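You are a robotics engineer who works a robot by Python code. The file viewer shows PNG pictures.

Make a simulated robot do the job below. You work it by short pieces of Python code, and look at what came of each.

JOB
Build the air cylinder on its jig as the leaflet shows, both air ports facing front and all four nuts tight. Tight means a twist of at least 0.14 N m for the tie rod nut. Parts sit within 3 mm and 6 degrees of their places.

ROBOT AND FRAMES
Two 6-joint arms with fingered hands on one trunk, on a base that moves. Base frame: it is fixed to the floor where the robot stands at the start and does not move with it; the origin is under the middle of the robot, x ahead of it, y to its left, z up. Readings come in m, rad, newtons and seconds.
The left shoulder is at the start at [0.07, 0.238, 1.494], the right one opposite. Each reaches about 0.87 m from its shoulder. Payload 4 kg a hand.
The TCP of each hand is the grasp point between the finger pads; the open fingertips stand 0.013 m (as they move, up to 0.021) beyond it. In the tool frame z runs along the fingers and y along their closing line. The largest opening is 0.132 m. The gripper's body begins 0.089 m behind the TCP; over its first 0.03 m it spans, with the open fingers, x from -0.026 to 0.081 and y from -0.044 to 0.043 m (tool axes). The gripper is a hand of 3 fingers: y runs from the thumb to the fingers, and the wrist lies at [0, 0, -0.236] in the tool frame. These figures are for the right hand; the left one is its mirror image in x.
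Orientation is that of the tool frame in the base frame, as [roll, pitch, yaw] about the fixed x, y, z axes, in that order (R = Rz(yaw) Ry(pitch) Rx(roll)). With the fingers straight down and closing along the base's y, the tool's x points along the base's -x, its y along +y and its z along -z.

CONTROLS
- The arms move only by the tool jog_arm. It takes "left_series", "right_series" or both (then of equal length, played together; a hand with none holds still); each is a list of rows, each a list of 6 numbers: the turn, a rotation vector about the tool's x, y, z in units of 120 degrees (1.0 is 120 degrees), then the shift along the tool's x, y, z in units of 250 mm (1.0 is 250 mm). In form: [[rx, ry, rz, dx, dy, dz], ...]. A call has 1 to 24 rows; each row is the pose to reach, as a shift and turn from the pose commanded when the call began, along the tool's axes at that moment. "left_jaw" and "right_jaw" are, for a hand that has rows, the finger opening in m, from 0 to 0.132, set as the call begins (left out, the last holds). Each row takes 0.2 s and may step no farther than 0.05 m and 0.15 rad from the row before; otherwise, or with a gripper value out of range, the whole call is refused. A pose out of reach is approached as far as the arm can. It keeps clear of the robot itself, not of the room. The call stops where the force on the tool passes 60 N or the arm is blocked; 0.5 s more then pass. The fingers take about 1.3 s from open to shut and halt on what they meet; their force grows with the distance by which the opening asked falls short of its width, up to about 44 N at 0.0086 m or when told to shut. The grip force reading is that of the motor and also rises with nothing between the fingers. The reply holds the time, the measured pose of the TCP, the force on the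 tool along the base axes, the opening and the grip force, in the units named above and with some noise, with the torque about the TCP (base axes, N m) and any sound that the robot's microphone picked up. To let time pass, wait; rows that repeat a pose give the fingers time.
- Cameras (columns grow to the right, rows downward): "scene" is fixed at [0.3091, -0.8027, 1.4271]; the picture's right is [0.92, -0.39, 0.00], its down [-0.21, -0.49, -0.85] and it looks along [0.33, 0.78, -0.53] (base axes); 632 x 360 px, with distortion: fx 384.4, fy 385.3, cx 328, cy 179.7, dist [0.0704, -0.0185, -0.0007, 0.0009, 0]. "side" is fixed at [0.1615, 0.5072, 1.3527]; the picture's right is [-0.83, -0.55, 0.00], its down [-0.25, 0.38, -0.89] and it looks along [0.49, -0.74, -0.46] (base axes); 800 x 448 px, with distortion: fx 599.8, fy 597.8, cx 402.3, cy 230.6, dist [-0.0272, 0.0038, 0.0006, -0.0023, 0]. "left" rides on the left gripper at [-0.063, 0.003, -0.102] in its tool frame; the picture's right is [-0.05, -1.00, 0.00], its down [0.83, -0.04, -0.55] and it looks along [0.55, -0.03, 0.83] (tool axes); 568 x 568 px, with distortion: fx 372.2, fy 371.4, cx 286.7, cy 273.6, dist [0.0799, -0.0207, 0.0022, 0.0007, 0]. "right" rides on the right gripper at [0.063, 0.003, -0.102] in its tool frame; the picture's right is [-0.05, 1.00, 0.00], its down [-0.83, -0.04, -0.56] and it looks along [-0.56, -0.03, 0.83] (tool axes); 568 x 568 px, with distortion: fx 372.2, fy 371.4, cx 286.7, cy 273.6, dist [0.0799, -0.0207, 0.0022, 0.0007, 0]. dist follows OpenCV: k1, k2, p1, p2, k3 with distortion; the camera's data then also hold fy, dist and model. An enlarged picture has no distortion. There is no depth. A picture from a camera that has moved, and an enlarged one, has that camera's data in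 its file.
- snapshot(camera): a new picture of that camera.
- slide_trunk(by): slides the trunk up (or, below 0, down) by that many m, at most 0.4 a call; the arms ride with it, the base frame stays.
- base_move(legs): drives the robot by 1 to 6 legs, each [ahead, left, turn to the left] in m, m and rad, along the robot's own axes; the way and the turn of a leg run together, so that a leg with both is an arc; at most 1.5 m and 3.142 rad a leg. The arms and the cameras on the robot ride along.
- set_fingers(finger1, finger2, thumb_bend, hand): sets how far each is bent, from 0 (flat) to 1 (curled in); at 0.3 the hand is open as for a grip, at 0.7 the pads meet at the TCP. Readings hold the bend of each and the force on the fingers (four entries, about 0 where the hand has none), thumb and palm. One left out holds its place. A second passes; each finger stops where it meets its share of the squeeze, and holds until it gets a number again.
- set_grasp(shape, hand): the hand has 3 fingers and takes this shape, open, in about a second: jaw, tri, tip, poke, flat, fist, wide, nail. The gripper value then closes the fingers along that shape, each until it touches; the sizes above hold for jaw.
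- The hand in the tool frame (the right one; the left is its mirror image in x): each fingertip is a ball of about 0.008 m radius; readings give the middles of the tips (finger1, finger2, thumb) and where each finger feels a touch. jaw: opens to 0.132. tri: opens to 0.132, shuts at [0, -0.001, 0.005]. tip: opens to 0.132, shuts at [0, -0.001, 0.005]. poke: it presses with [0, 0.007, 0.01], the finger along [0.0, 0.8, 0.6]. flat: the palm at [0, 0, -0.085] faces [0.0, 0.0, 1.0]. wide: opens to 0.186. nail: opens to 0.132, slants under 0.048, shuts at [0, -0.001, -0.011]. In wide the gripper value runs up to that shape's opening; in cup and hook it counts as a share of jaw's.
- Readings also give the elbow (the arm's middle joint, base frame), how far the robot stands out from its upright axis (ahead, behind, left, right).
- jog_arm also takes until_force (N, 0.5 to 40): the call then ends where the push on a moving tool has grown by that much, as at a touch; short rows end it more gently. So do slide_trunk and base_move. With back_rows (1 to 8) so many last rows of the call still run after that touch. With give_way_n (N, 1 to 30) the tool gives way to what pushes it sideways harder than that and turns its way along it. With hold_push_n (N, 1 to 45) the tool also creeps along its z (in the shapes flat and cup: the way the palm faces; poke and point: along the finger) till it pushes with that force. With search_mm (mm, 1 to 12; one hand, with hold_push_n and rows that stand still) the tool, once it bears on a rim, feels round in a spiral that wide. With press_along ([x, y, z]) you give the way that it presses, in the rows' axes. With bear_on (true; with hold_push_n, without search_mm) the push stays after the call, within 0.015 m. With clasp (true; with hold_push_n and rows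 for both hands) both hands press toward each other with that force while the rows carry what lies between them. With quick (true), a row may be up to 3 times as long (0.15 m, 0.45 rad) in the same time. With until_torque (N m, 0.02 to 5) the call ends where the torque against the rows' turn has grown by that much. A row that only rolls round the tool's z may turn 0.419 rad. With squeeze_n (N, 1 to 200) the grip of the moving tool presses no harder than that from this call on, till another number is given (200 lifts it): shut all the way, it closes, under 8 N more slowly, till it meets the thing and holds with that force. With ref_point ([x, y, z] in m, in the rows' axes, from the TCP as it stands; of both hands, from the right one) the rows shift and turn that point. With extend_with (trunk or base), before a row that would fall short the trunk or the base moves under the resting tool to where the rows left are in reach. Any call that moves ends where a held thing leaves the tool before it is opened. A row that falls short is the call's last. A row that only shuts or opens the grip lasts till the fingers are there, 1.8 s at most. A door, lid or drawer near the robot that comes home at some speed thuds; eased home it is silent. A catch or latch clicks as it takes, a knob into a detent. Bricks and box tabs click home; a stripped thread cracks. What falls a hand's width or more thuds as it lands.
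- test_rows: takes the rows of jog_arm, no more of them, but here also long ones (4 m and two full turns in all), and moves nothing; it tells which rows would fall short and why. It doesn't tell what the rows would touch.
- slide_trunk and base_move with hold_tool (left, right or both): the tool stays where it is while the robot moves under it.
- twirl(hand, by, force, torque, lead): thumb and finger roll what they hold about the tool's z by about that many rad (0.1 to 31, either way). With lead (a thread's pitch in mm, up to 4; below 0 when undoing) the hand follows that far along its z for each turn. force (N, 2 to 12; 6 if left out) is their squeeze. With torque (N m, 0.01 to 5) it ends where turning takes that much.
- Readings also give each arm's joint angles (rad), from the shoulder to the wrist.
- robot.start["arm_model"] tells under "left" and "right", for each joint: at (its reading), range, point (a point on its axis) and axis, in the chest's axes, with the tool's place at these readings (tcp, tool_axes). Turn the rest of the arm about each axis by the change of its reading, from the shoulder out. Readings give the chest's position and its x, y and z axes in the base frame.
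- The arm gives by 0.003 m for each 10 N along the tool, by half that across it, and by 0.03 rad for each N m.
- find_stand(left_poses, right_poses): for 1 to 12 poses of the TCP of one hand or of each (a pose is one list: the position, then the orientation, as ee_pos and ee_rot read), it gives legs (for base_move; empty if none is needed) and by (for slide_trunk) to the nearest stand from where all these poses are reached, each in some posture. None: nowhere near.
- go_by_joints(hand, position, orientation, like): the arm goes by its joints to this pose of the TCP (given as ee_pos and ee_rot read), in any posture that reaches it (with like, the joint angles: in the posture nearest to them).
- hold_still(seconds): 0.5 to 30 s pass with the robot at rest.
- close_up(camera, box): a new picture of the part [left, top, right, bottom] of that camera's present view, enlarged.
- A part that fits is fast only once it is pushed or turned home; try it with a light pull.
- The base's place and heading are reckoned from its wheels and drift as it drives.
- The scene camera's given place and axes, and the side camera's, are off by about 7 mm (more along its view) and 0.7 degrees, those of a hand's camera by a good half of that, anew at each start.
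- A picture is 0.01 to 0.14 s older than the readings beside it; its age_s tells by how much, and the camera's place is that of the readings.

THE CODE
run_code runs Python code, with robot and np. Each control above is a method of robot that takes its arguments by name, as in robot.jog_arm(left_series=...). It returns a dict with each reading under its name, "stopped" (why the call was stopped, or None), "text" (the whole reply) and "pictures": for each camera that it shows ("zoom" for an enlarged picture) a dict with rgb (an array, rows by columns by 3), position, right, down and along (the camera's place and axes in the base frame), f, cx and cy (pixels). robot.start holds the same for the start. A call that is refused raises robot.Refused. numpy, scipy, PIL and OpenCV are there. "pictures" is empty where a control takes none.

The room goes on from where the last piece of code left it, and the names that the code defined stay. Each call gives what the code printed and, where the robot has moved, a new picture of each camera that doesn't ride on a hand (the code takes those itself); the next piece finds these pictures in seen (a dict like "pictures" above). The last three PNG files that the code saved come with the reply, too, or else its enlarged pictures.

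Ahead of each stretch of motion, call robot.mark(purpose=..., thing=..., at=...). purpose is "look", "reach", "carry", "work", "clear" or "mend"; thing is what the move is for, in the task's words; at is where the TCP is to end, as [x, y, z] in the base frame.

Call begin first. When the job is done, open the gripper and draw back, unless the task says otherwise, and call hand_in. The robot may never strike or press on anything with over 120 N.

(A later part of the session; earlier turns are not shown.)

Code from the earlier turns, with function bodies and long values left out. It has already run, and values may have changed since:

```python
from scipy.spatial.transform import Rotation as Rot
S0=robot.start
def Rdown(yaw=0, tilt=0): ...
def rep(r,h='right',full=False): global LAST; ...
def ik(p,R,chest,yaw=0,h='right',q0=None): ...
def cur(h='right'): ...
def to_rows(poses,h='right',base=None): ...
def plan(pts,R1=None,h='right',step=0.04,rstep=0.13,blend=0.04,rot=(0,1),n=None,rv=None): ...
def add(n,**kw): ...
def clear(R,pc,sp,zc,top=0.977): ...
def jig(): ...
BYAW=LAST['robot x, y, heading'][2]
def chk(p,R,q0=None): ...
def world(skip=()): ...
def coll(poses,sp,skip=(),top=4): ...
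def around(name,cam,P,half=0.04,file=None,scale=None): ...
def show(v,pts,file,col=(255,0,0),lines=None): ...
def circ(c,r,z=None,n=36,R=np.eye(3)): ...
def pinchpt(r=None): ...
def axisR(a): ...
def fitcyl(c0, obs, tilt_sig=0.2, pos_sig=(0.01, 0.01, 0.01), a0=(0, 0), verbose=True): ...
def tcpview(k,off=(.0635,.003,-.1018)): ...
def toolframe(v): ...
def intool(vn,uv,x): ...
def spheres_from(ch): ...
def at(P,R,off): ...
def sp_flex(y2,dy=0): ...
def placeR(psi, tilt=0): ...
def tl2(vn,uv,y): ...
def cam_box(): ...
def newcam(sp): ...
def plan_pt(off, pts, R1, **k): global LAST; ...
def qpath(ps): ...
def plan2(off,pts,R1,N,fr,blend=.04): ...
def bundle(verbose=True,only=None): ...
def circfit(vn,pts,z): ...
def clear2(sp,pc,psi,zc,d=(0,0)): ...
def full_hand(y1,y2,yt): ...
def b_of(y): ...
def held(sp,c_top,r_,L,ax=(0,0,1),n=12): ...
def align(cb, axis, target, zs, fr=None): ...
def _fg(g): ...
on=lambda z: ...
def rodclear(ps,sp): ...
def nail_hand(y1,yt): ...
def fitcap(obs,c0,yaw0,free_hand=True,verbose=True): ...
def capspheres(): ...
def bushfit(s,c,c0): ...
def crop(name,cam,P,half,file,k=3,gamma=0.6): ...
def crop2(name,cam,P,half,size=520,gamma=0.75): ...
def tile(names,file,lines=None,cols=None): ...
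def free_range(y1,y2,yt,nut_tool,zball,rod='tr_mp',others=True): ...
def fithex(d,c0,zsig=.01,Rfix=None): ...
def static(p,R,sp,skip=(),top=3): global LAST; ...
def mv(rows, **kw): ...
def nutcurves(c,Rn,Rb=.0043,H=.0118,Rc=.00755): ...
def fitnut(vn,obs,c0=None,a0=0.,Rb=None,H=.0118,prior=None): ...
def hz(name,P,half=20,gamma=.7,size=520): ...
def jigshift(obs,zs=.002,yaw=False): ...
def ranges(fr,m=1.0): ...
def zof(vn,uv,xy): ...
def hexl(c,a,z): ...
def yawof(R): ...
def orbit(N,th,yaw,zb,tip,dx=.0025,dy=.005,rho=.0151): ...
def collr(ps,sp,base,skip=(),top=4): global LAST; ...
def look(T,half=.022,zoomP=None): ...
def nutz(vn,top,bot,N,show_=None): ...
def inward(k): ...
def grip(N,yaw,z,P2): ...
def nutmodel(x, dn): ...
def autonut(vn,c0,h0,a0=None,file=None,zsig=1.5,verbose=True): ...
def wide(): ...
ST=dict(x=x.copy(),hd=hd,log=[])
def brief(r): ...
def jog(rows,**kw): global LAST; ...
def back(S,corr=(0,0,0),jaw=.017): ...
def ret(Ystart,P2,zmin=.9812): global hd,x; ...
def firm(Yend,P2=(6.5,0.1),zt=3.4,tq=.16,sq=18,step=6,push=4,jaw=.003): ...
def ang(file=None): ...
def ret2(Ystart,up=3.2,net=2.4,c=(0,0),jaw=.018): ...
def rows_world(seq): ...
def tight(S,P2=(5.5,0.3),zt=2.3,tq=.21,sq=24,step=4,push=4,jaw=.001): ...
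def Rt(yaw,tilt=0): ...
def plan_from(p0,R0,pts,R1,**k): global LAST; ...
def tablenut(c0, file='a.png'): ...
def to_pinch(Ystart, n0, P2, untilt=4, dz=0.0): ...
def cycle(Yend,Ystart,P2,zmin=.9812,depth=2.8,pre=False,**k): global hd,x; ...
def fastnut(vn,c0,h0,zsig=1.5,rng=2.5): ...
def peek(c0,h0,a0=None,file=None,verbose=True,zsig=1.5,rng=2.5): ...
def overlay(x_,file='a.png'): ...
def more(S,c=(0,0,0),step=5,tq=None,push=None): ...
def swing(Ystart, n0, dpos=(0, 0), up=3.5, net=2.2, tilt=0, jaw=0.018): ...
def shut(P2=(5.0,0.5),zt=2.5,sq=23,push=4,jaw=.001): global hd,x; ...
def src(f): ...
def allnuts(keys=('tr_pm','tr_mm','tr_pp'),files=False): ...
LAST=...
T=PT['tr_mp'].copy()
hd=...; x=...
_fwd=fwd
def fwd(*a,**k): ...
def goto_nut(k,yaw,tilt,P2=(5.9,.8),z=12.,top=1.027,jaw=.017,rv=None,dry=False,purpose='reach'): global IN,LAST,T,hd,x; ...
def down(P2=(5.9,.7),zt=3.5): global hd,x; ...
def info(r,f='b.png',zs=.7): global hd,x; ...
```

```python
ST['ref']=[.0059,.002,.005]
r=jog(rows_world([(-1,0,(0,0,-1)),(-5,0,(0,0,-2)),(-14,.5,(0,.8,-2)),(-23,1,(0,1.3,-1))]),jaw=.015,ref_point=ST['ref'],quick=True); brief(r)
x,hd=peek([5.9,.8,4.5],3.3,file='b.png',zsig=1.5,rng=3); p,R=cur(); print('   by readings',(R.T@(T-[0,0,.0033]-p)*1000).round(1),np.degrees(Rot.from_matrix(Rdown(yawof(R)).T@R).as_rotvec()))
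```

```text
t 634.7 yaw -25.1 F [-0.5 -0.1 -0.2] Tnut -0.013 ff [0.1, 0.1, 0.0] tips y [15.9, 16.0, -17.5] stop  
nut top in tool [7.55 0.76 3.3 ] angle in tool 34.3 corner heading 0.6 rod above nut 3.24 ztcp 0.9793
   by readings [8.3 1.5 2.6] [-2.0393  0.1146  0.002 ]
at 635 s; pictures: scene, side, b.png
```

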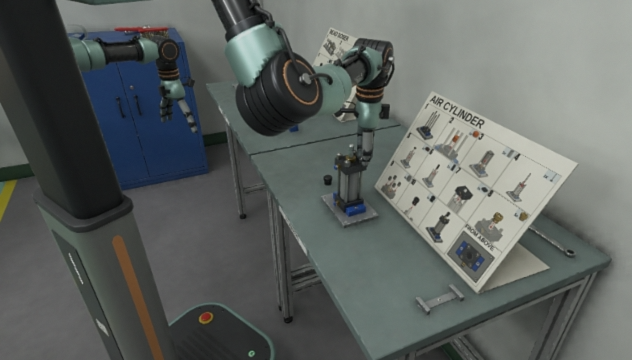

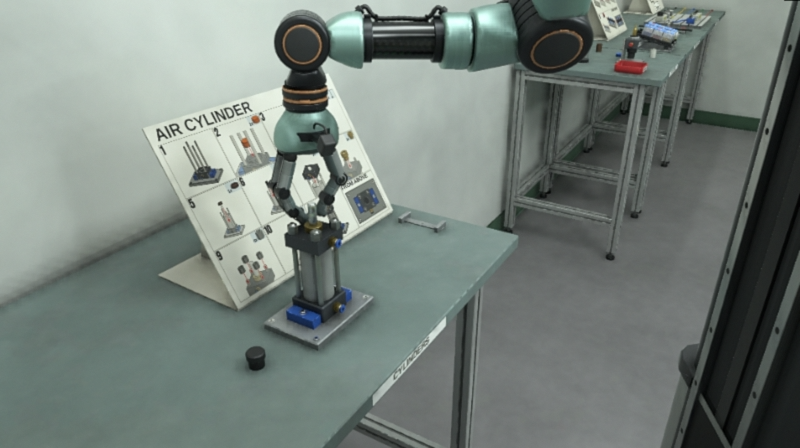

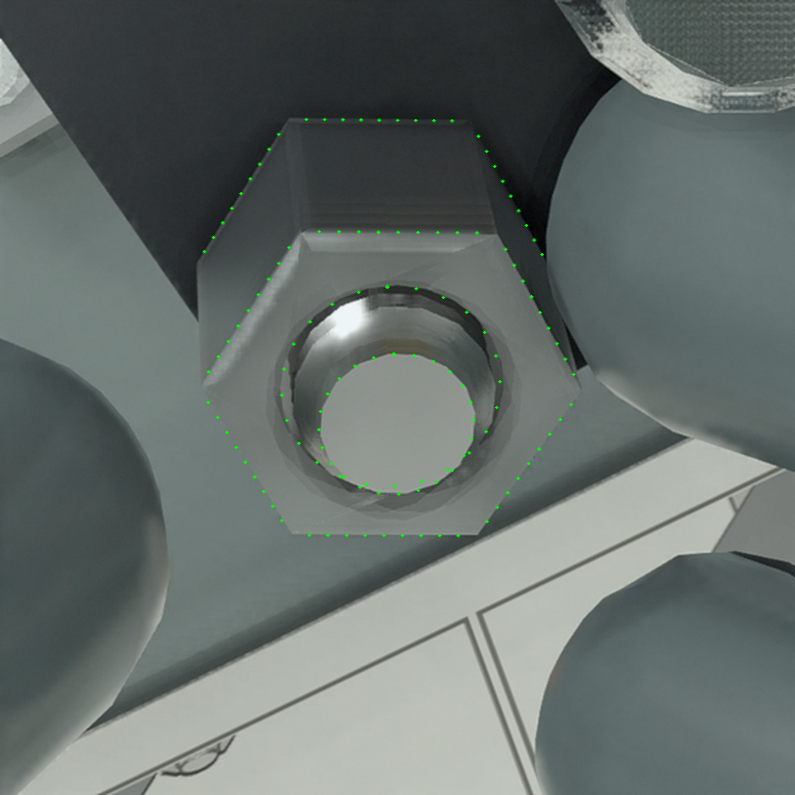

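```python
r=jog([(0,0,0,x[0]-5.5,x[1]-.7,.3)],jaw=.011); brief(r)
x,hd=peek([5.6,.7,3.],3.3,file='a.png',zsig=1,rng=2); print(r['right_ft_torque'])
ST['ref']=[x[0]/1000,x[1]/1000,.005]
if abs(x[0]-5.6)<.8:
    info(jog(rows_world([(a_,0,(0,0,.3)) for a_ in (1,5,11,17,20)]),jaw=0,squeeze_n=28,ref_point=ST['ref'],until_torque=.2))
```

```text
t 635.3 yaw -25.2 F [ 0.6 -0.5 -0.4] Tnut -0.01 ff [1.5, 0.0, 2.0] tips y [12.6, 12.9, -12.0] stop  
nut top in tool [5.97 0.18 3.15] angle in tool 34.5 corner heading 0.3 rod above nut 3.46 ztcp 0.9789
[-0.04, 0.01, -0.01]
  t 636.8 yaw -45.1 F [-3.7 -0.3  0.5] Tnut 0.052 ff [14.9, 0.0, 20.2] tips y [10.8, -3.2, -7.8] stop  
   touch [[0.0073, 0.0088, 0.0142], None, [0.0012, -0.0049, 0.003]] T [0.19, 0.04, 0.07] gf 27.9 tips z [5.2, 1.5, 2.9]
nut top in tool [4.92 1.95 3.45] angle in tool 15.7 corner heading 59.1 rod above nut 3.54 ztcp 0.9791
   by readings [5.7 2.7 2.7]
at 637 s; pictures: scene, side, a.png, b.png
```

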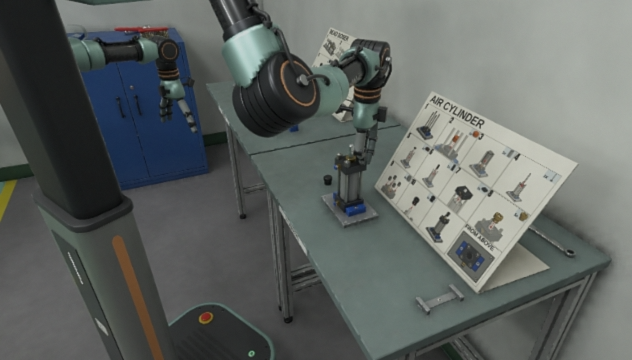

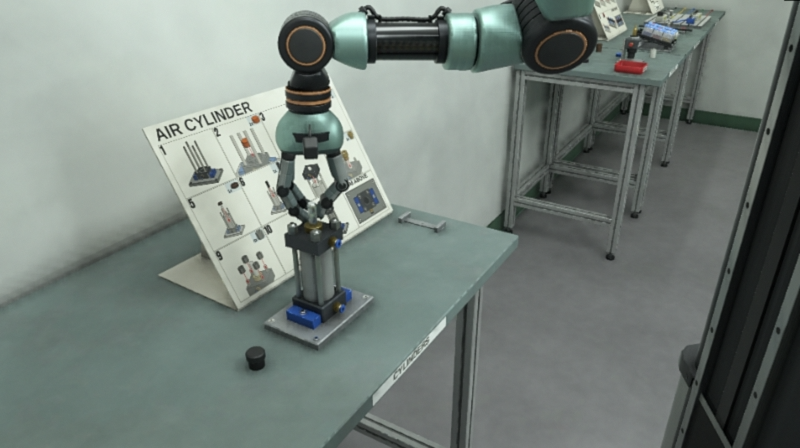

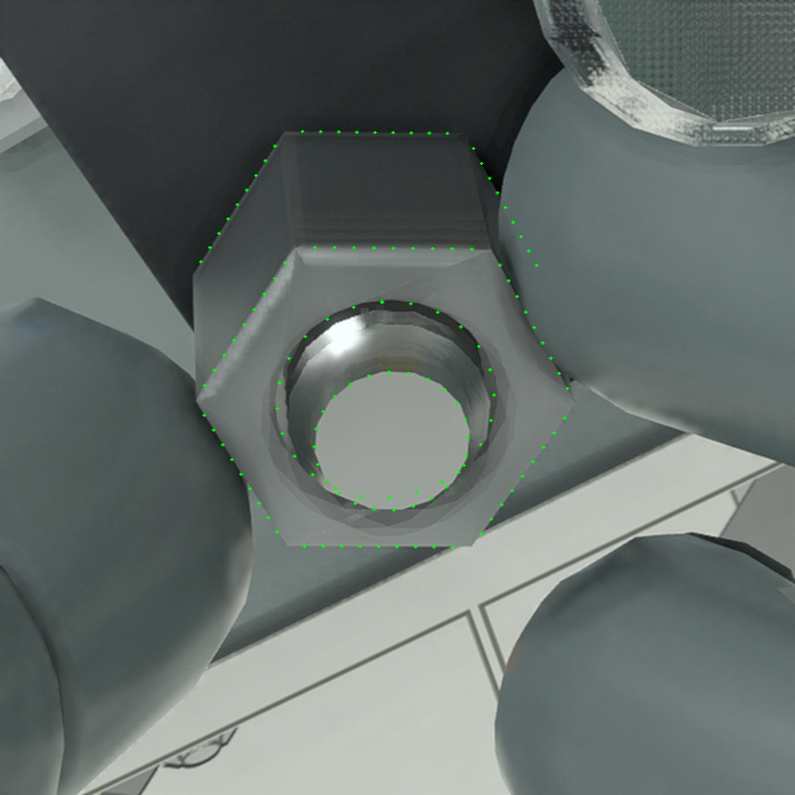

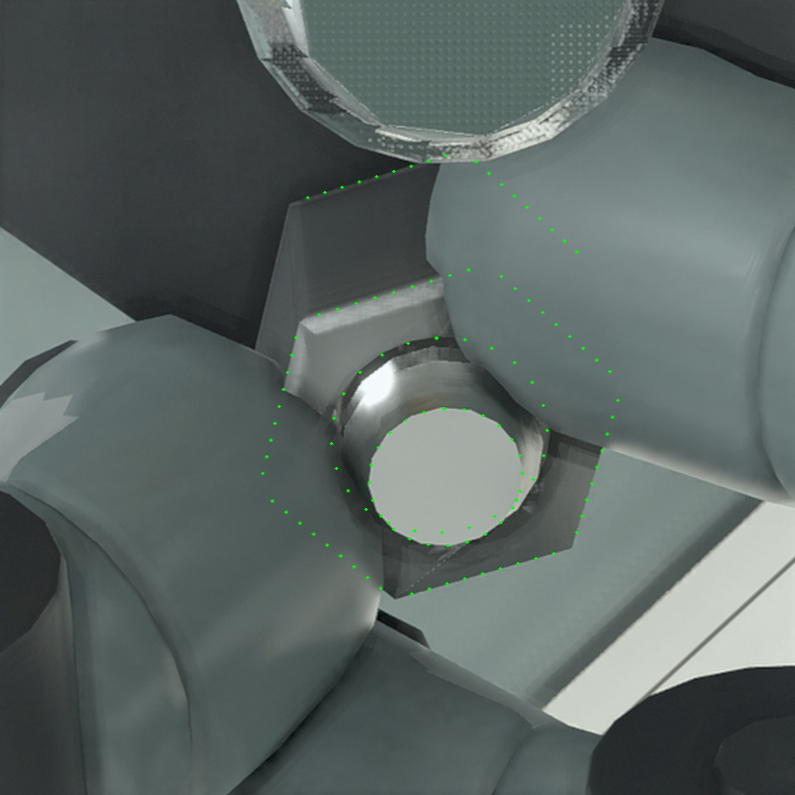

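```python
robot.mark(purpose='clear',thing='tie rod nut',at=[0.705,-0.073,0.99])
ST['ref']=[.0059,.001,.005]
r=jog(rows_world([(-1,0,(0,0,-1)),(-3,0,(0,0,-3)),(-4,0,(0,0,-7))]),jaw=.017,squeeze_n=14,ref_point=ST['ref']); brief(r)
x,hd=peek([5.9,.4,10],3.3,file='a.png',zsig=1.5,rng=3)
if max(r['right_finger forces'])<1: goto_nut('tr_mp',15,0,P2=(-5.7,0))
```

```text
  t 637.9 yaw -41.1 F [-0.1 -0.5  0.3] Tnut -0.012 ff [0.0, 0.0, 0.0] tips y [17.2, 12.9, -17.0] stop  
nut top in tool [ 5.52  0.43 10.23] angle in tool 19.4 corner heading 59.4 rod above nut 3.22 ztcp 0.9862
16
clearance [('tr_mp', (-3.9, 'f2', 14)), ('tr_pm', (-1.4, 'f1', 0)), ('nut_mp', (-1.3, 'f2', 14)), ('nut_pm', (1.2, 'f1', 0)), ('prodJ', (6.5, 'th', 14)), ('bushJ', (7.8, 'f1', 0))]
q min [-0.24  0.38  0.    1.91  0.37 -1.83 -1.14  0.  ] max [-0.22  0.7   0.    2.11  0.69 -1.59 -0.07  0.  ] max step [0.01 0.05 0.   0.03 0.05 0.03 0.16 0.  ]
  t 641.4 yaw 14.9 F [0.2 0.6 1.2] Tnut 0.023 ff [0.0, 0.0, 0.0] tips y [17.2, 15.6, -17.7] stop  
[-5.2289  0.4892 12.6859]
nut top in tool [-5.62 -1.14 12.09] angle in tool 27.2 corner heading 47.9 rod above nut 3.02 ztcp 0.9883
at 641 s; pictures: scene, side, a.png, b.png
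```

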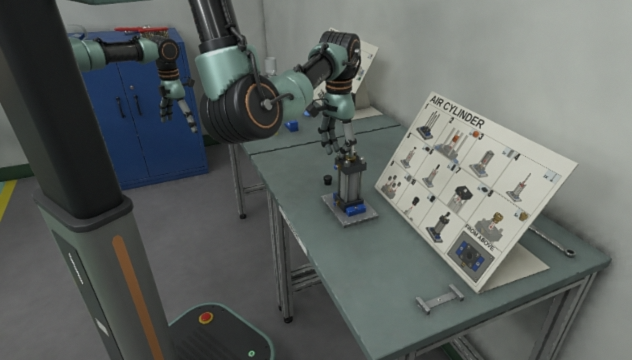

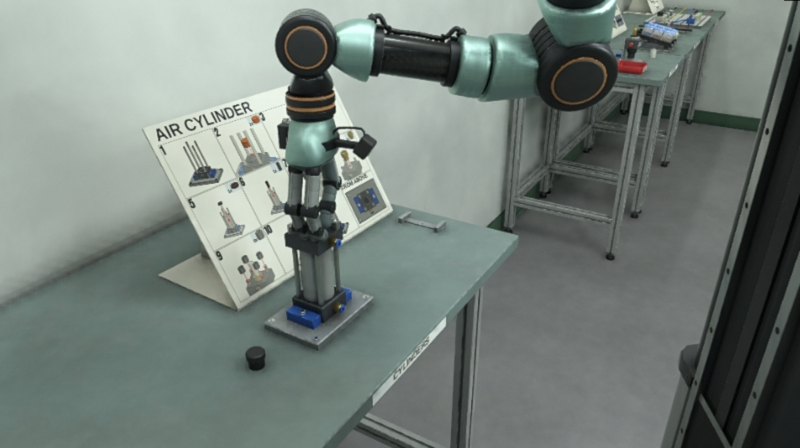

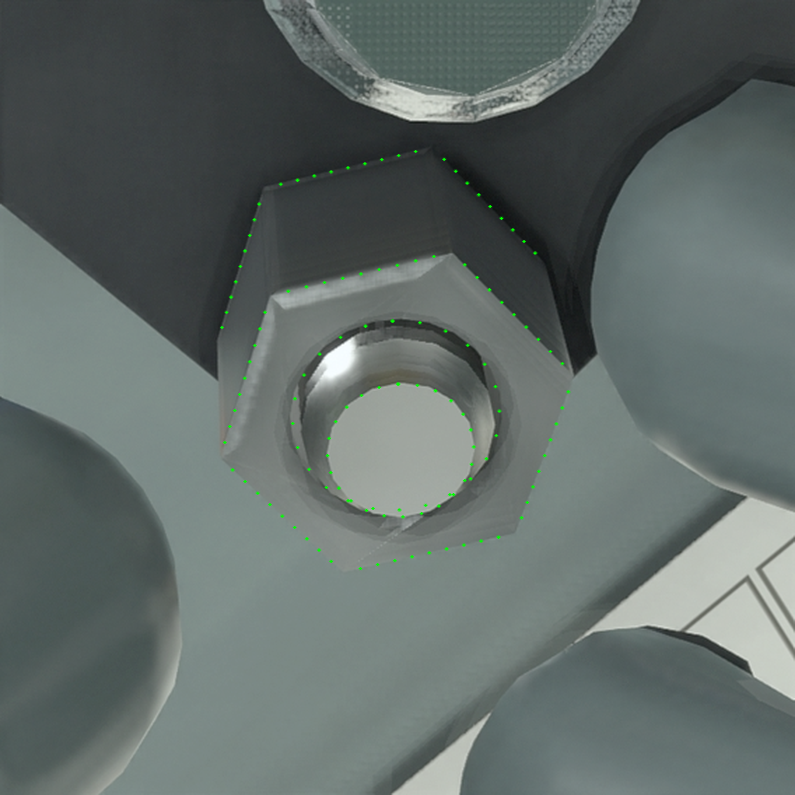

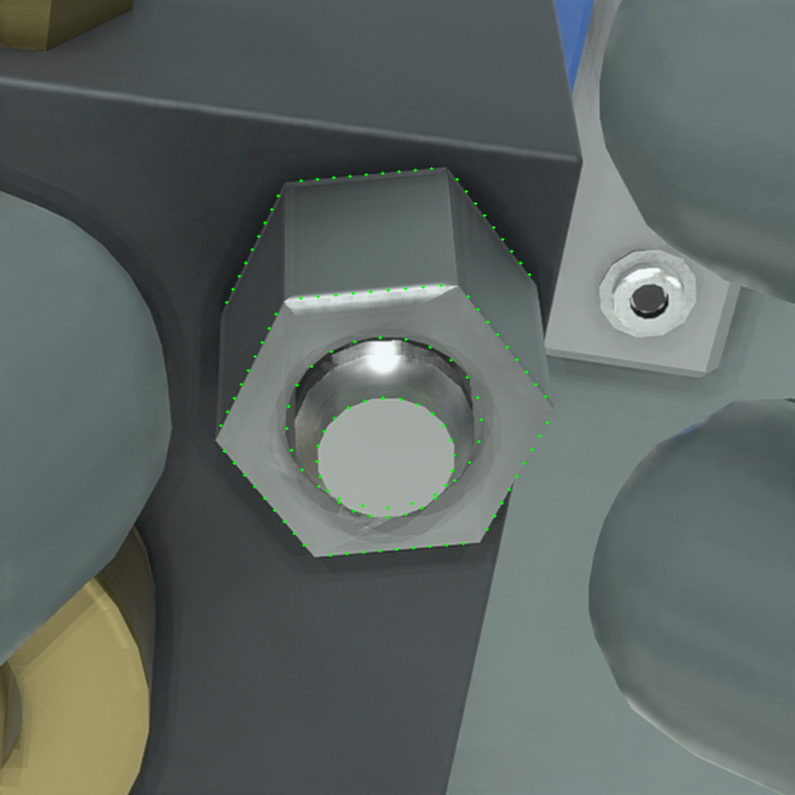

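```python
robot.mark(purpose='work',thing='tie rod nut',at=[0.653,-0.030,0.979])
down(P2=(-5.7,.4),zt=3.4)
ST['ref']=[-.0057,.0005,.005]
info(jog([(0,0,a_,x[0]+5.7,(x[1]-.4)*.7,0) for a_ in (1,2,4,7,10)],jaw=.001,squeeze_n=20,ref_point=ST['ref']))
```

```text
t 642.3 yaw 14.9 F [0.2 0.3 0.2] Tnut 0.002 ff [0.0, 0.0, 0.0] tips y [17.2, 15.6, -17.7] stop  
nut top in tool [-6.13  0.75  3.7 ] angle in tool 27.2 corner heading 47.8 rod above nut 3.02 ztcp 0.9799
  t 643.8 yaw 5.0 F [-1.3 -2.3  0.3] Tnut 0.022 ff [0.0, 7.3, 9.7] tips y [-2.3, 8.6, -7.2] stop  
   touch [None, [-0.0085, 0.007, 0.011], [-0.0008, -0.0044, 0.0017]] T [0.14, -0.05, 0.01] gf 20.1 tips z [1.5, 5.5, 2.0]
nut top in tool [-5.1  -1.75  3.47] angle in tool 8.4 corner heading 56.6 rod above nut 4.16 ztcp 0.9785
   by readings [-4.3  2.   3.1]
at 644 s; pictures: scene, side, b.png
```

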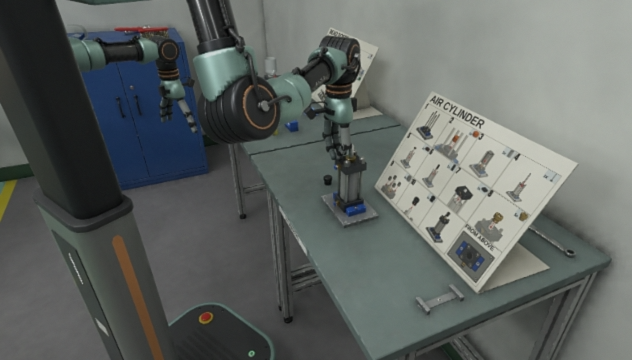

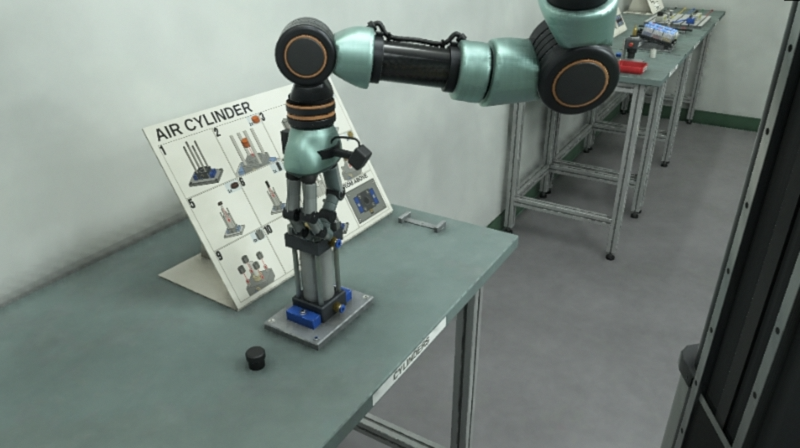

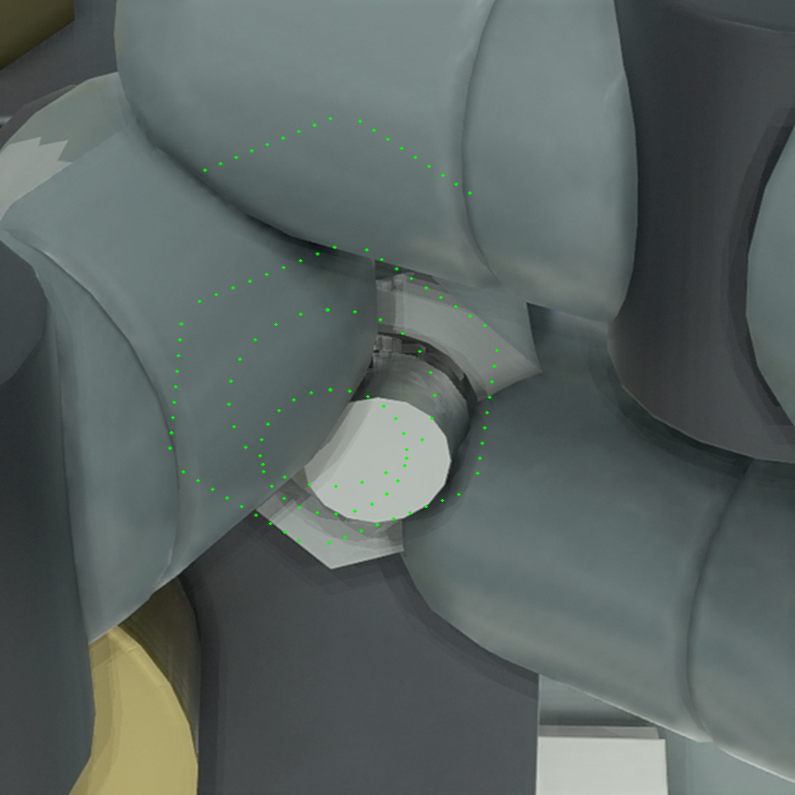

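```python
ST['ref']=[-.005,.001,.005]
r=jog([(0,0,a_,0,0,a_/360*1.25) for a_ in (8,24,42,56,63)],ref_point=ST['ref'],quick=True)
x=np.array([-5,.6,3.5,0,3.2]); info(r)
```

```text
t 645.4 yaw -58.1 F [-1.  -0.8  7.9] Tnut -0.003 ff [0.0, 12.9, 23.2] tips y [-7.6, 10.1, -2.9] stop  
   touch [None, [-0.0085, 0.0086, 0.0102], [-0.0029, -0.0031, 0.0059]] T [-0.05, -0.02, -0.01] gf 19.7 tips z [-1.4, 5.8, 1.0]
nut top in tool [-4.54  0.5   3.72] angle in tool 8.0 corner heading 53.9 rod above nut 2.54 ztcp 0.9804
   by readings [-6.1  2.8  4.6]
at 645 s; pictures: scene, side, b.png
```

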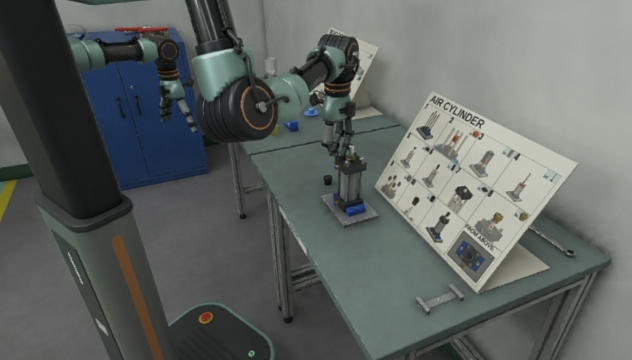

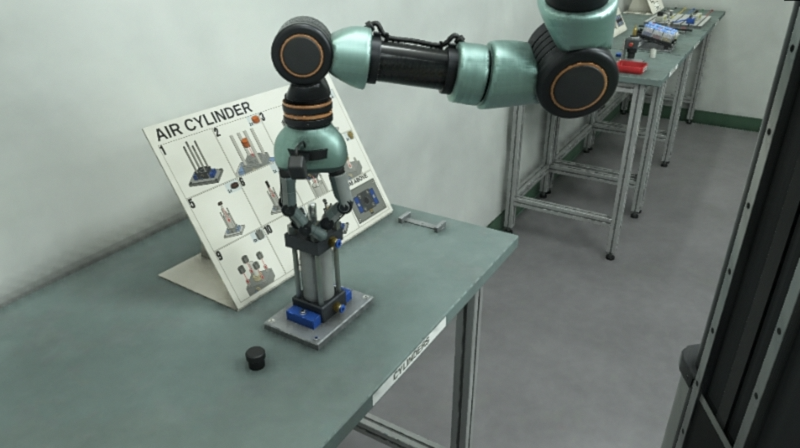

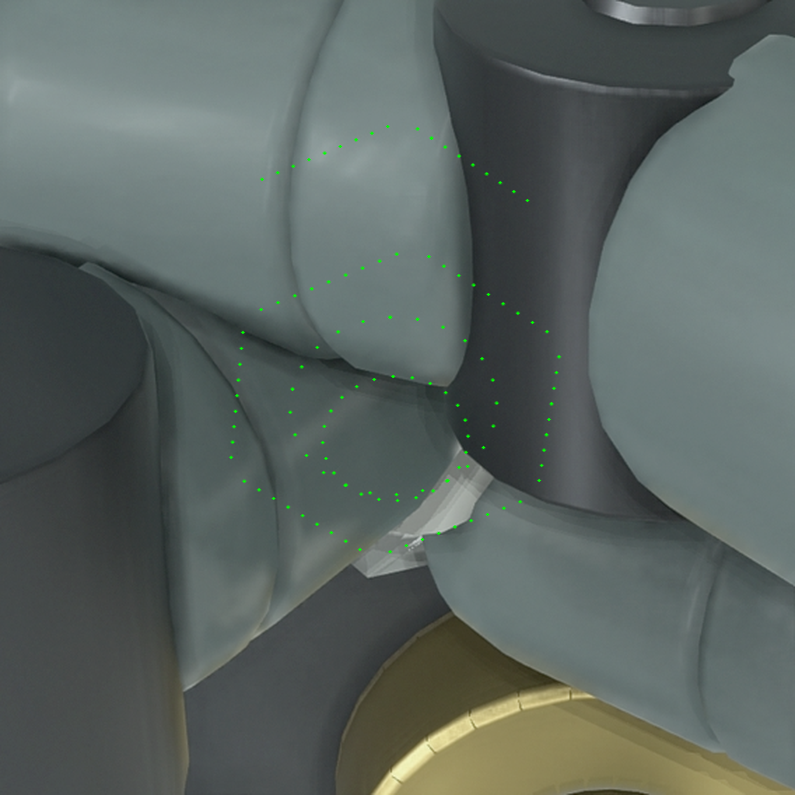

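```python
ST['ref']=[-.0057,.001,.005]
r=jog([(0,0,-a_,0,0,z_) for a_,z_ in ((0,-1),(2,-2.5),(10,-3),(32,-3),(54,-2.5),(70,-1.5))],jaw=.017,squeeze_n=12,ref_point=ST['ref'],quick=True); brief(r)
x,hd=peek([-5.7,.5,5],3.15,file='b.png',zsig=1.5,rng=3); p,R=cur(); print('   by readings',(R.T@(T-[0,0,.0033]-p)*1000).round(1))
```

```text
t 648.5 yaw 12.2 F [-0.8  0.4 -0.6] Tnut -0.014 ff [0.0, 0.0, 0.0] tips y [15.2, 15.4, -17.2] stop  
nut top in tool [-5.28  0.27  4.25] angle in tool 28.0 corner heading 44.2 rod above nut 3.11 ztcp 0.9803
   by readings [-5.4  2.2  4.7]
at 648 s; pictures: scene, side, b.png
```

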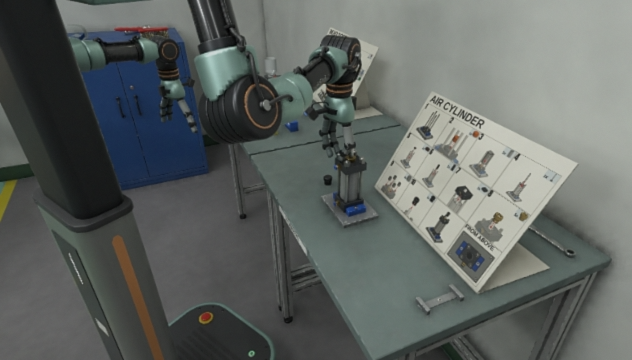

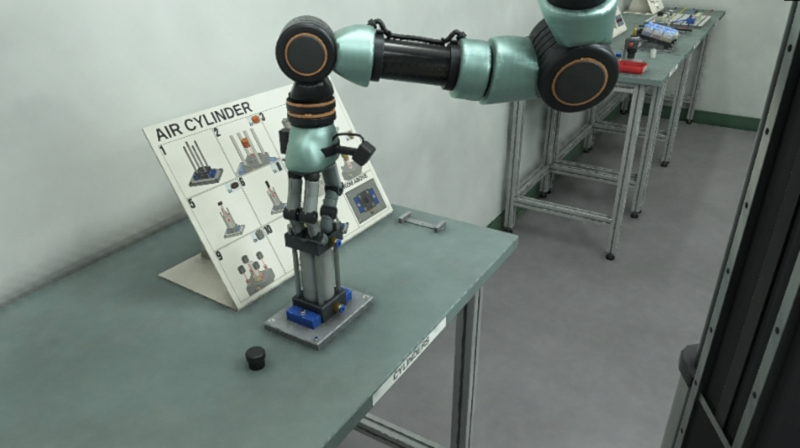

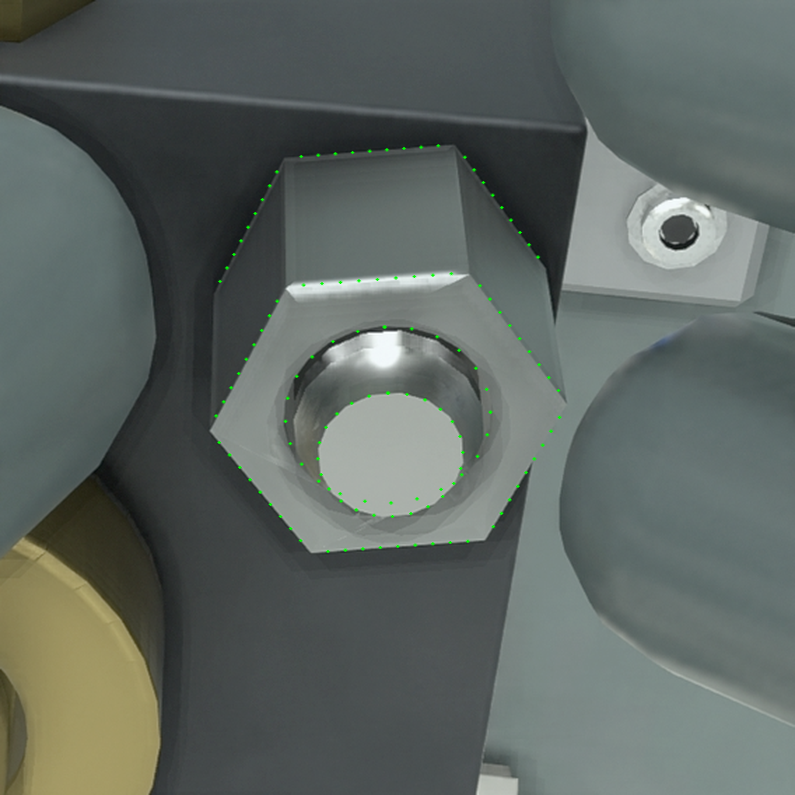

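```python
c=np.array([x[0]+5.7,x[1]-.2,.9]); ST['ref']=[-.0057,.0002,0]
r=_fwd(33,c); x=np.array([-5.7,.3,3.4,0,3.2]); info(r)
```

```text
t 649.9 yaw -21.2 F [-2.1 -0.8  0.1] Tnut 0.038 ff [0.1, 3.1, 4.5] tips y [7.3, 14.4, -10.9] stop  
   touch [None, [-0.0097, 0.0079, 0.0054], [-0.0036, -0.0052, 0.0038]] T [0.03, 0.03, 0.03] gf 7.4 tips z [2.8, 4.8, 4.6]
nut top in tool [-6.14  0.86  3.92] angle in tool 59.4 corner heading 39.3 rod above nut 3.16 ztcp 0.98
   by readings [-5.1  2.8  4.2]
at 650 s; pictures: scene, side, b.png
```

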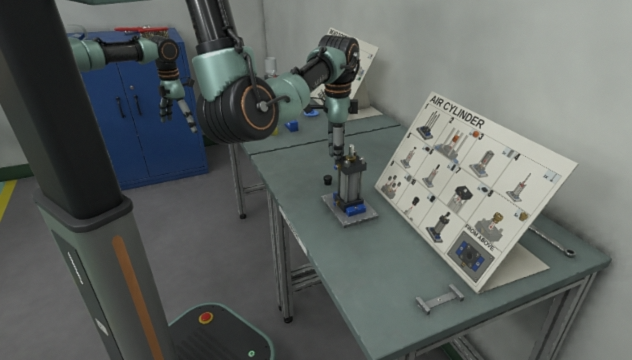

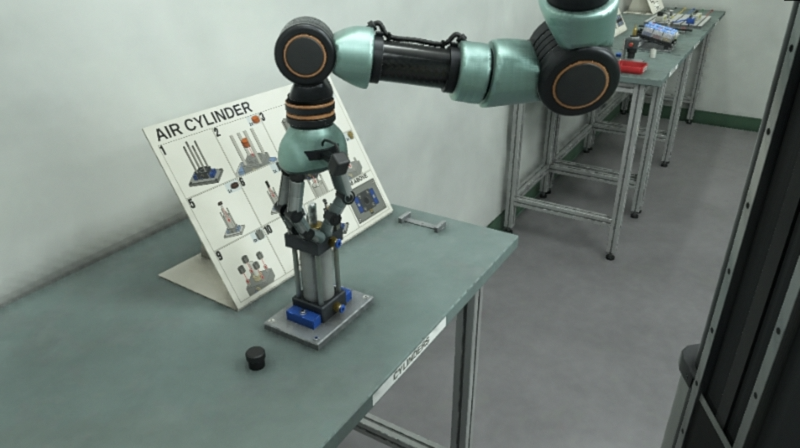

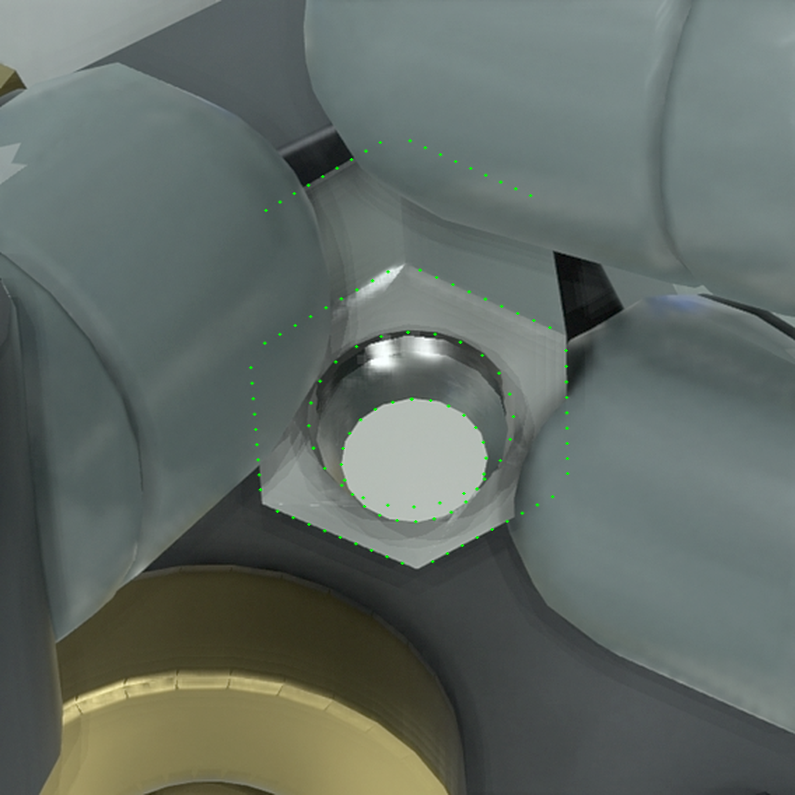

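```python
ch=np.array(LAST['chest position'])
for dz in (0,-.05,-.1,-.15,-.2):
    q=LAST['right_joint angles']; out=[]
    for Y in list(range(-20,125,12))+[125,131,137,143]:
        R_=Rt(Y,0); p_=at(T-[0,0,.0033],R_,np.array([5.5,.8,3])/1000); q,e,el=ik(p_,R_,ch+[0,0,dz],BYAW,'right',q)
        if Y>=125: out.append((Y,round(float(q[6]),2),round(float(e),3)))
    print(dz,out,np.round(q,2))
print(LAST['right_joint angles'],LAST["right joints allow a turn about the tool's z of"])
```

```text
0 [(125, -3.0, 0.019), (131, -3.0, 0.04), (137, -3.0, 0.06), (143, -3.0, 0.076)] [-0.46  0.75  0.    2.19  0.68 -1.49 -3.  ]
-0.05 [(125, -3.0, 0.001), (131, -3.0, 0.019), (137, -3.0, 0.036), (143, -3.0, 0.051)] [-0.37  0.77  0.    2.24  0.74 -1.63 -3.  ]
-0.1 [(125, -2.91, 0.0), (131, -3.0, 0.001), (137, -3.0, 0.016), (143, -3.0, 0.029)] [-0.25  0.76  0.    2.28  0.78 -1.8  -3.  ]
-0.15 [(125, -2.73, 0.009), (131, -2.83, 0.008), (137, -2.94, 0.008), (143, -3.0, 0.01)] [-0.11  0.71  0.    2.32  0.81 -2.01 -3.  ]
-0.2 [(125, -2.56, 0.013), (131, -2.66, 0.013), (137, -2.76, 0.012), (143, -2.87, 0.012)] [-0.03  0.87  0.    2.38  1.03 -2.01 -2.87]
[-0.25, 0.358, 0.0, 2.002, 0.351, -1.723, -0.52] [3.491, -2.443]
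at 650 s; pictures: none, as the robot has not moved
```

```python
p,R=cur(); R1=Rt(112,0); p1=at(T-[0,0,.0033-.012],R1,np.array([5.9,.5,0])/1000)
ps=[(p+[0,0,.002],R)]+plan([np.r_[p[:2],1.028],np.r_[p1[:2],1.028],p1],R1,blend=.005,rot=(.3,.72),n=None,step=.03,rstep=.4) if False else None
R0=R; S=133.2; seq=[]
for k,z_ in ((0,.002),(0,.014),(0.03,.034),(.2,.044),(.38,.045),(.56,.045),(.74,.045),(.91,.044),(1,.032),(1,.016),(1,p1[2]-p[2])):
    Rk=Rdown(yawof(R0)+np.radians(S)*k); seq.append((np.r_[p[:2]+(p1[:2]-p[:2])*k,p[2]+z_],Rk))
sp=full_hand(.017,.017,-.0175); coll(seq[1:],sp,top=6); qpath(seq)
print(robot.test_rows(right_series=to_rows(seq))['text'])
```

```text
clearance [('tr_mp', (-5.9, 'th', 0)), ('nut_mp', (-4.5, 'f2', 0)), ('bushJ', (3.2, 'f2', 0)), ('capJ', (7.4, 'f2', 0)), ('prodJ', (7.7, 'f2', 0)), ('port', (16.4, 'th', 0))]
q min [-0.24  0.34  0.    1.99  0.34 -1.85 -2.85  0.  ] max [-0.2   0.42  0.    2.1   0.43 -1.73 -0.5   0.  ] max step [0.01 0.03 0.   0.05 0.04 0.05 0.42 0.  ]
every row is in reach
right fingertips at the last pose, as now bent (base frame): [[0.655, -0.036, 0.984], [0.64, -0.017, 0.982], [0.667, -0.019, 0.983]]
at 650 s; pictures: scene, side
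```

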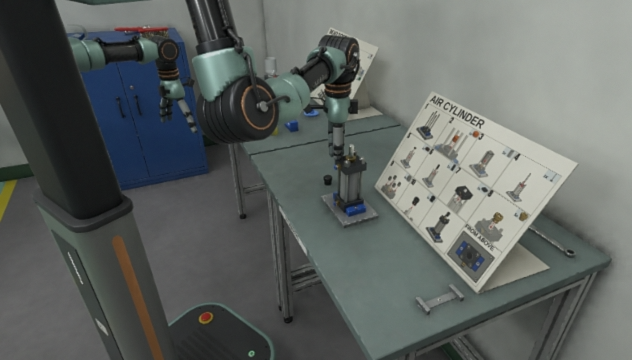

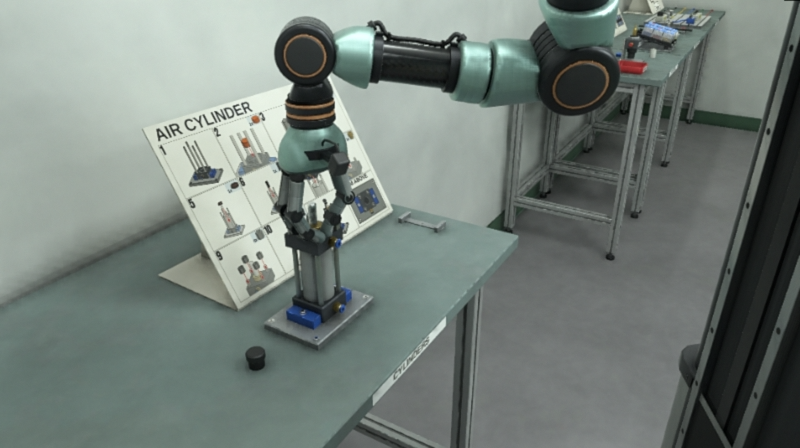

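```python
seq=[]
for k,z_ in ((0,.002),(0,.016),(0.0,.038),(.1,.05),(.28,.051),(.46,.051),(.64,.051),(.82,.051),(.97,.049),(1,.036),(1,.018),(1,p1[2]-p[2])):
    Rk=Rdown(yawof(R0)+np.radians(S)*k); seq.append((np.r_[p[:2]+(p1[:2]-p[:2])*k,p[2]+z_],Rk))
robot.mark(purpose='reach',thing='tie rod nut',at=[float(v) for v in p1-[0,0,.008]])
LAST=robot.jog_arm(right_series=to_rows(seq),right_jaw=.017,quick=True); brief(LAST)
if not LAST['stopped']:
    rep(robot.slide_trunk(by=-.12,hold_tool='right'))
    p,R=cur(); c0=R.T@(T-[0,0,.0033]-p)*1000; print(c0); x,hd=peek(c0,3.2,file='b.png',zsig=1.5,rng=3)
```

```text
t 652.7 yaw 112.2 F [0.1 0.3 1.4] Tnut 0.011 ff [0.1, 0.0, 0.0] tips y [16.5, 17.0, -17.5] stop  
stop: None | t 654.8 pos [0.6589, -0.0242, 0.9873] rot [3.142, 0.002, -1.183] F [-0.3, -0.3, -0.3] T [0.0, -0.03, 0.01] open 0.0172 gf 0.0
   bend [0.65, 0.65, 0.65] ff [0.0, 0.0, 0.0, 0.0, 0.1, 0.0] tips [[0.0117, 0.0165, 0.0055], [-0.0118, 0.017, 0.0061], [0.0003, -0.0175, 0.0044]] q [-0.138, 0.518, 0.0, 2.232, 0.574, -2.004, -2.655]
    right hand out of reach, approached as far as the arm can : row 1
[ 4.178   2.2982 11.3585]
nut top in tool [ 6.23  0.03 11.66] angle in tool 13.0 corner heading 39.2 rod above nut 3.16 ztcp 0.9877
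at 655 s; pictures: scene, side, b.png
```

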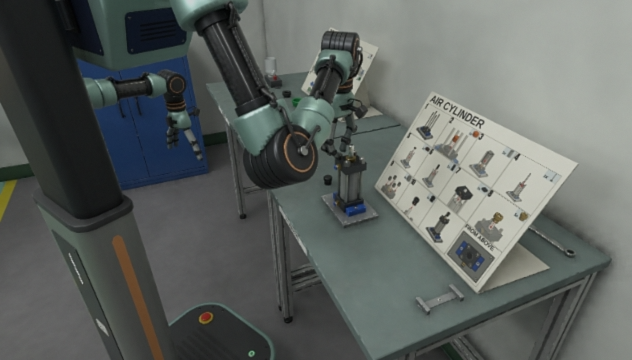

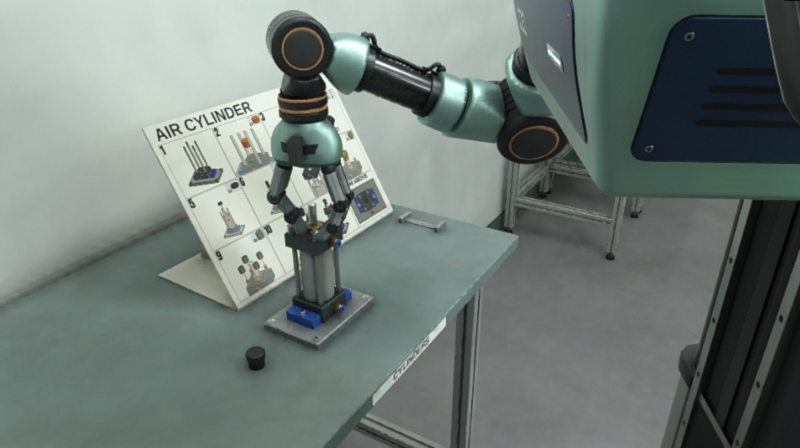

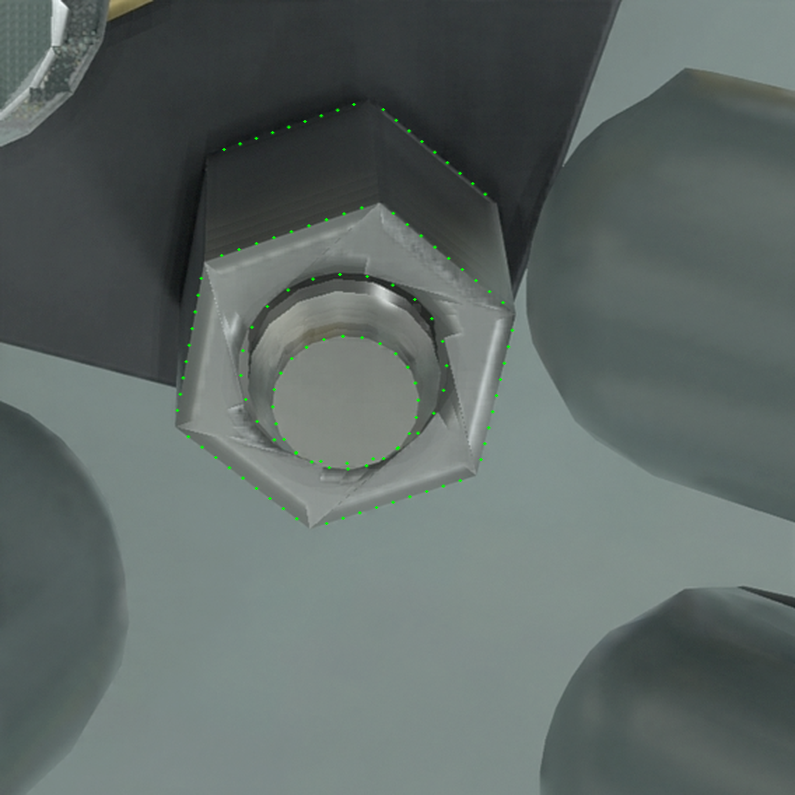

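```python
robot.mark(purpose='work',thing='tie rod nut',at=[0.661,-0.025,0.979])
S=19; ST['ref']=[x[0]/1000,x[1]/1000,.005]; c=Rot.from_euler('z',-S,degrees=True).as_matrix()@np.r_[x[0]-5.7,x[1]-0,0]
rows=[(0,0,-S*k,*(c*k+[0,0,z_])) for k,z_ in ((.25,2),(.65,4.5),(1,x[2]-5.3))]
r=jog(rows,ref_point=ST['ref'],until_force=4); brief(r); print([(k,r[k]) for k in r if k not in S0],r['right_joint angles'],r['chest position'])
x,hd=peek([5.7,0,5.3],3.15,file='b.png',zsig=1.2,rng=2.5); p,R=cur(); print((R.T@(T-[0,0,.0033]-p)*1000).round(1),np.degrees(Rot.from_matrix(Rdown(yawof(R)).T@R).as_rotvec()))
```

```text
t 655.9 yaw 131.3 F [ 0.5 -0.2  0.5] Tnut -0.012 ff [0.0, 0.1, 0.0] tips y [16.5, 17.0, -17.5] stop  
[("right joints allow a turn about the tool's z of", [5.934, 0.0])] [-0.155, 0.52, 0.0, 2.222, 0.572, -1.974, -2.993] [0.2008, 0.069, 1.3961]
nut top in tool [3.57 0.17 7.77] angle in tool 31.9 corner heading 39.3 rod above nut 3.57 ztcp 0.9834
[3.7 1.4 4.4] [ 0.0913 -0.6303  0.0005]
at 656 s; pictures: scene, side, b.png
```

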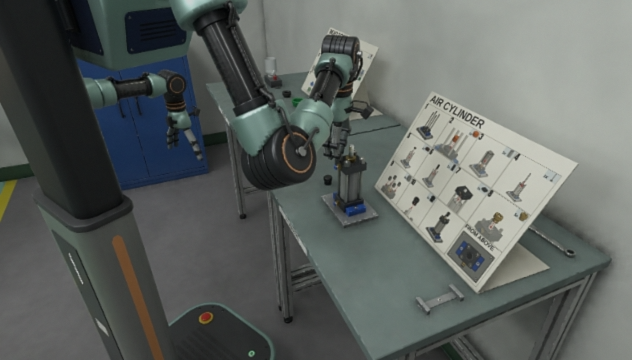

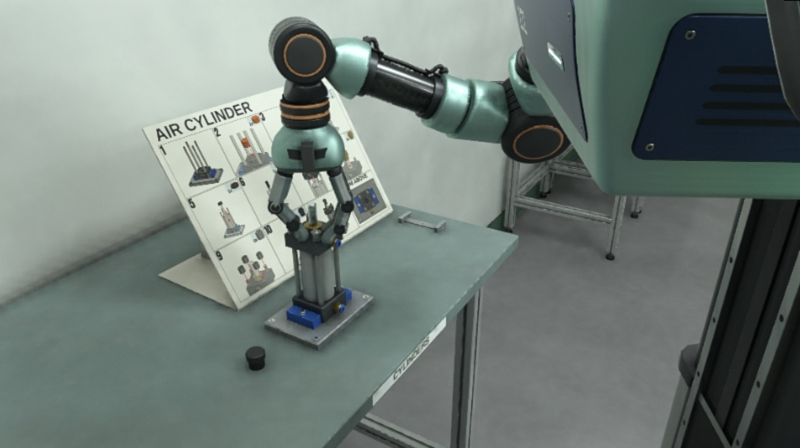

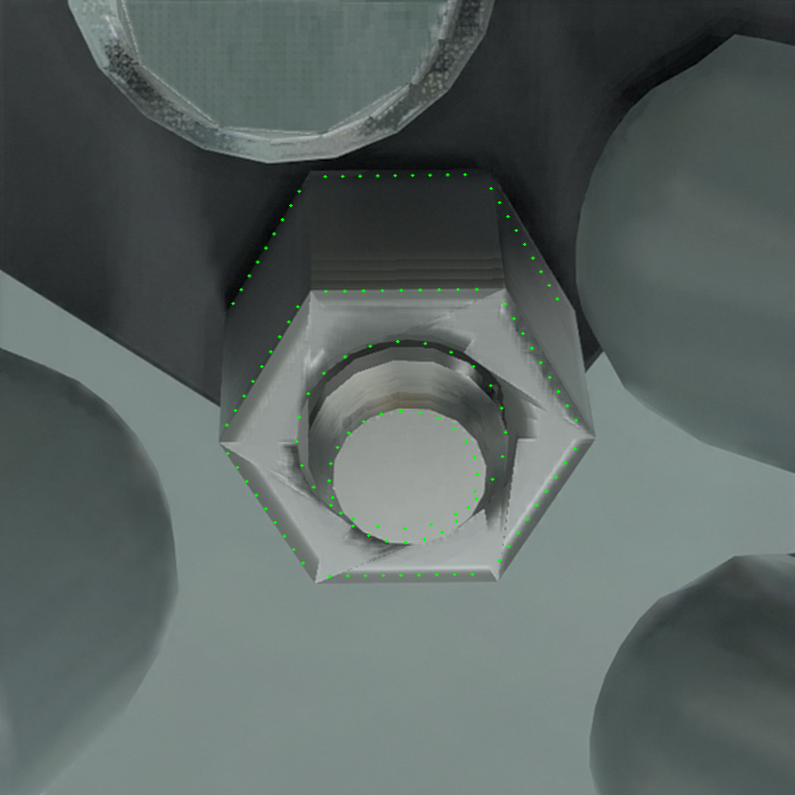

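```python
x,hd=peek([5.4,.3,4.4],3.15,file='b.png',zsig=.5,rng=1.5)
```

```text
nut top in tool [5.24 0.37 4.18] angle in tool 32.2 corner heading 39.1 rod above nut 3.13 ztcp 0.9802
at 656 s; pictures: b.png
```

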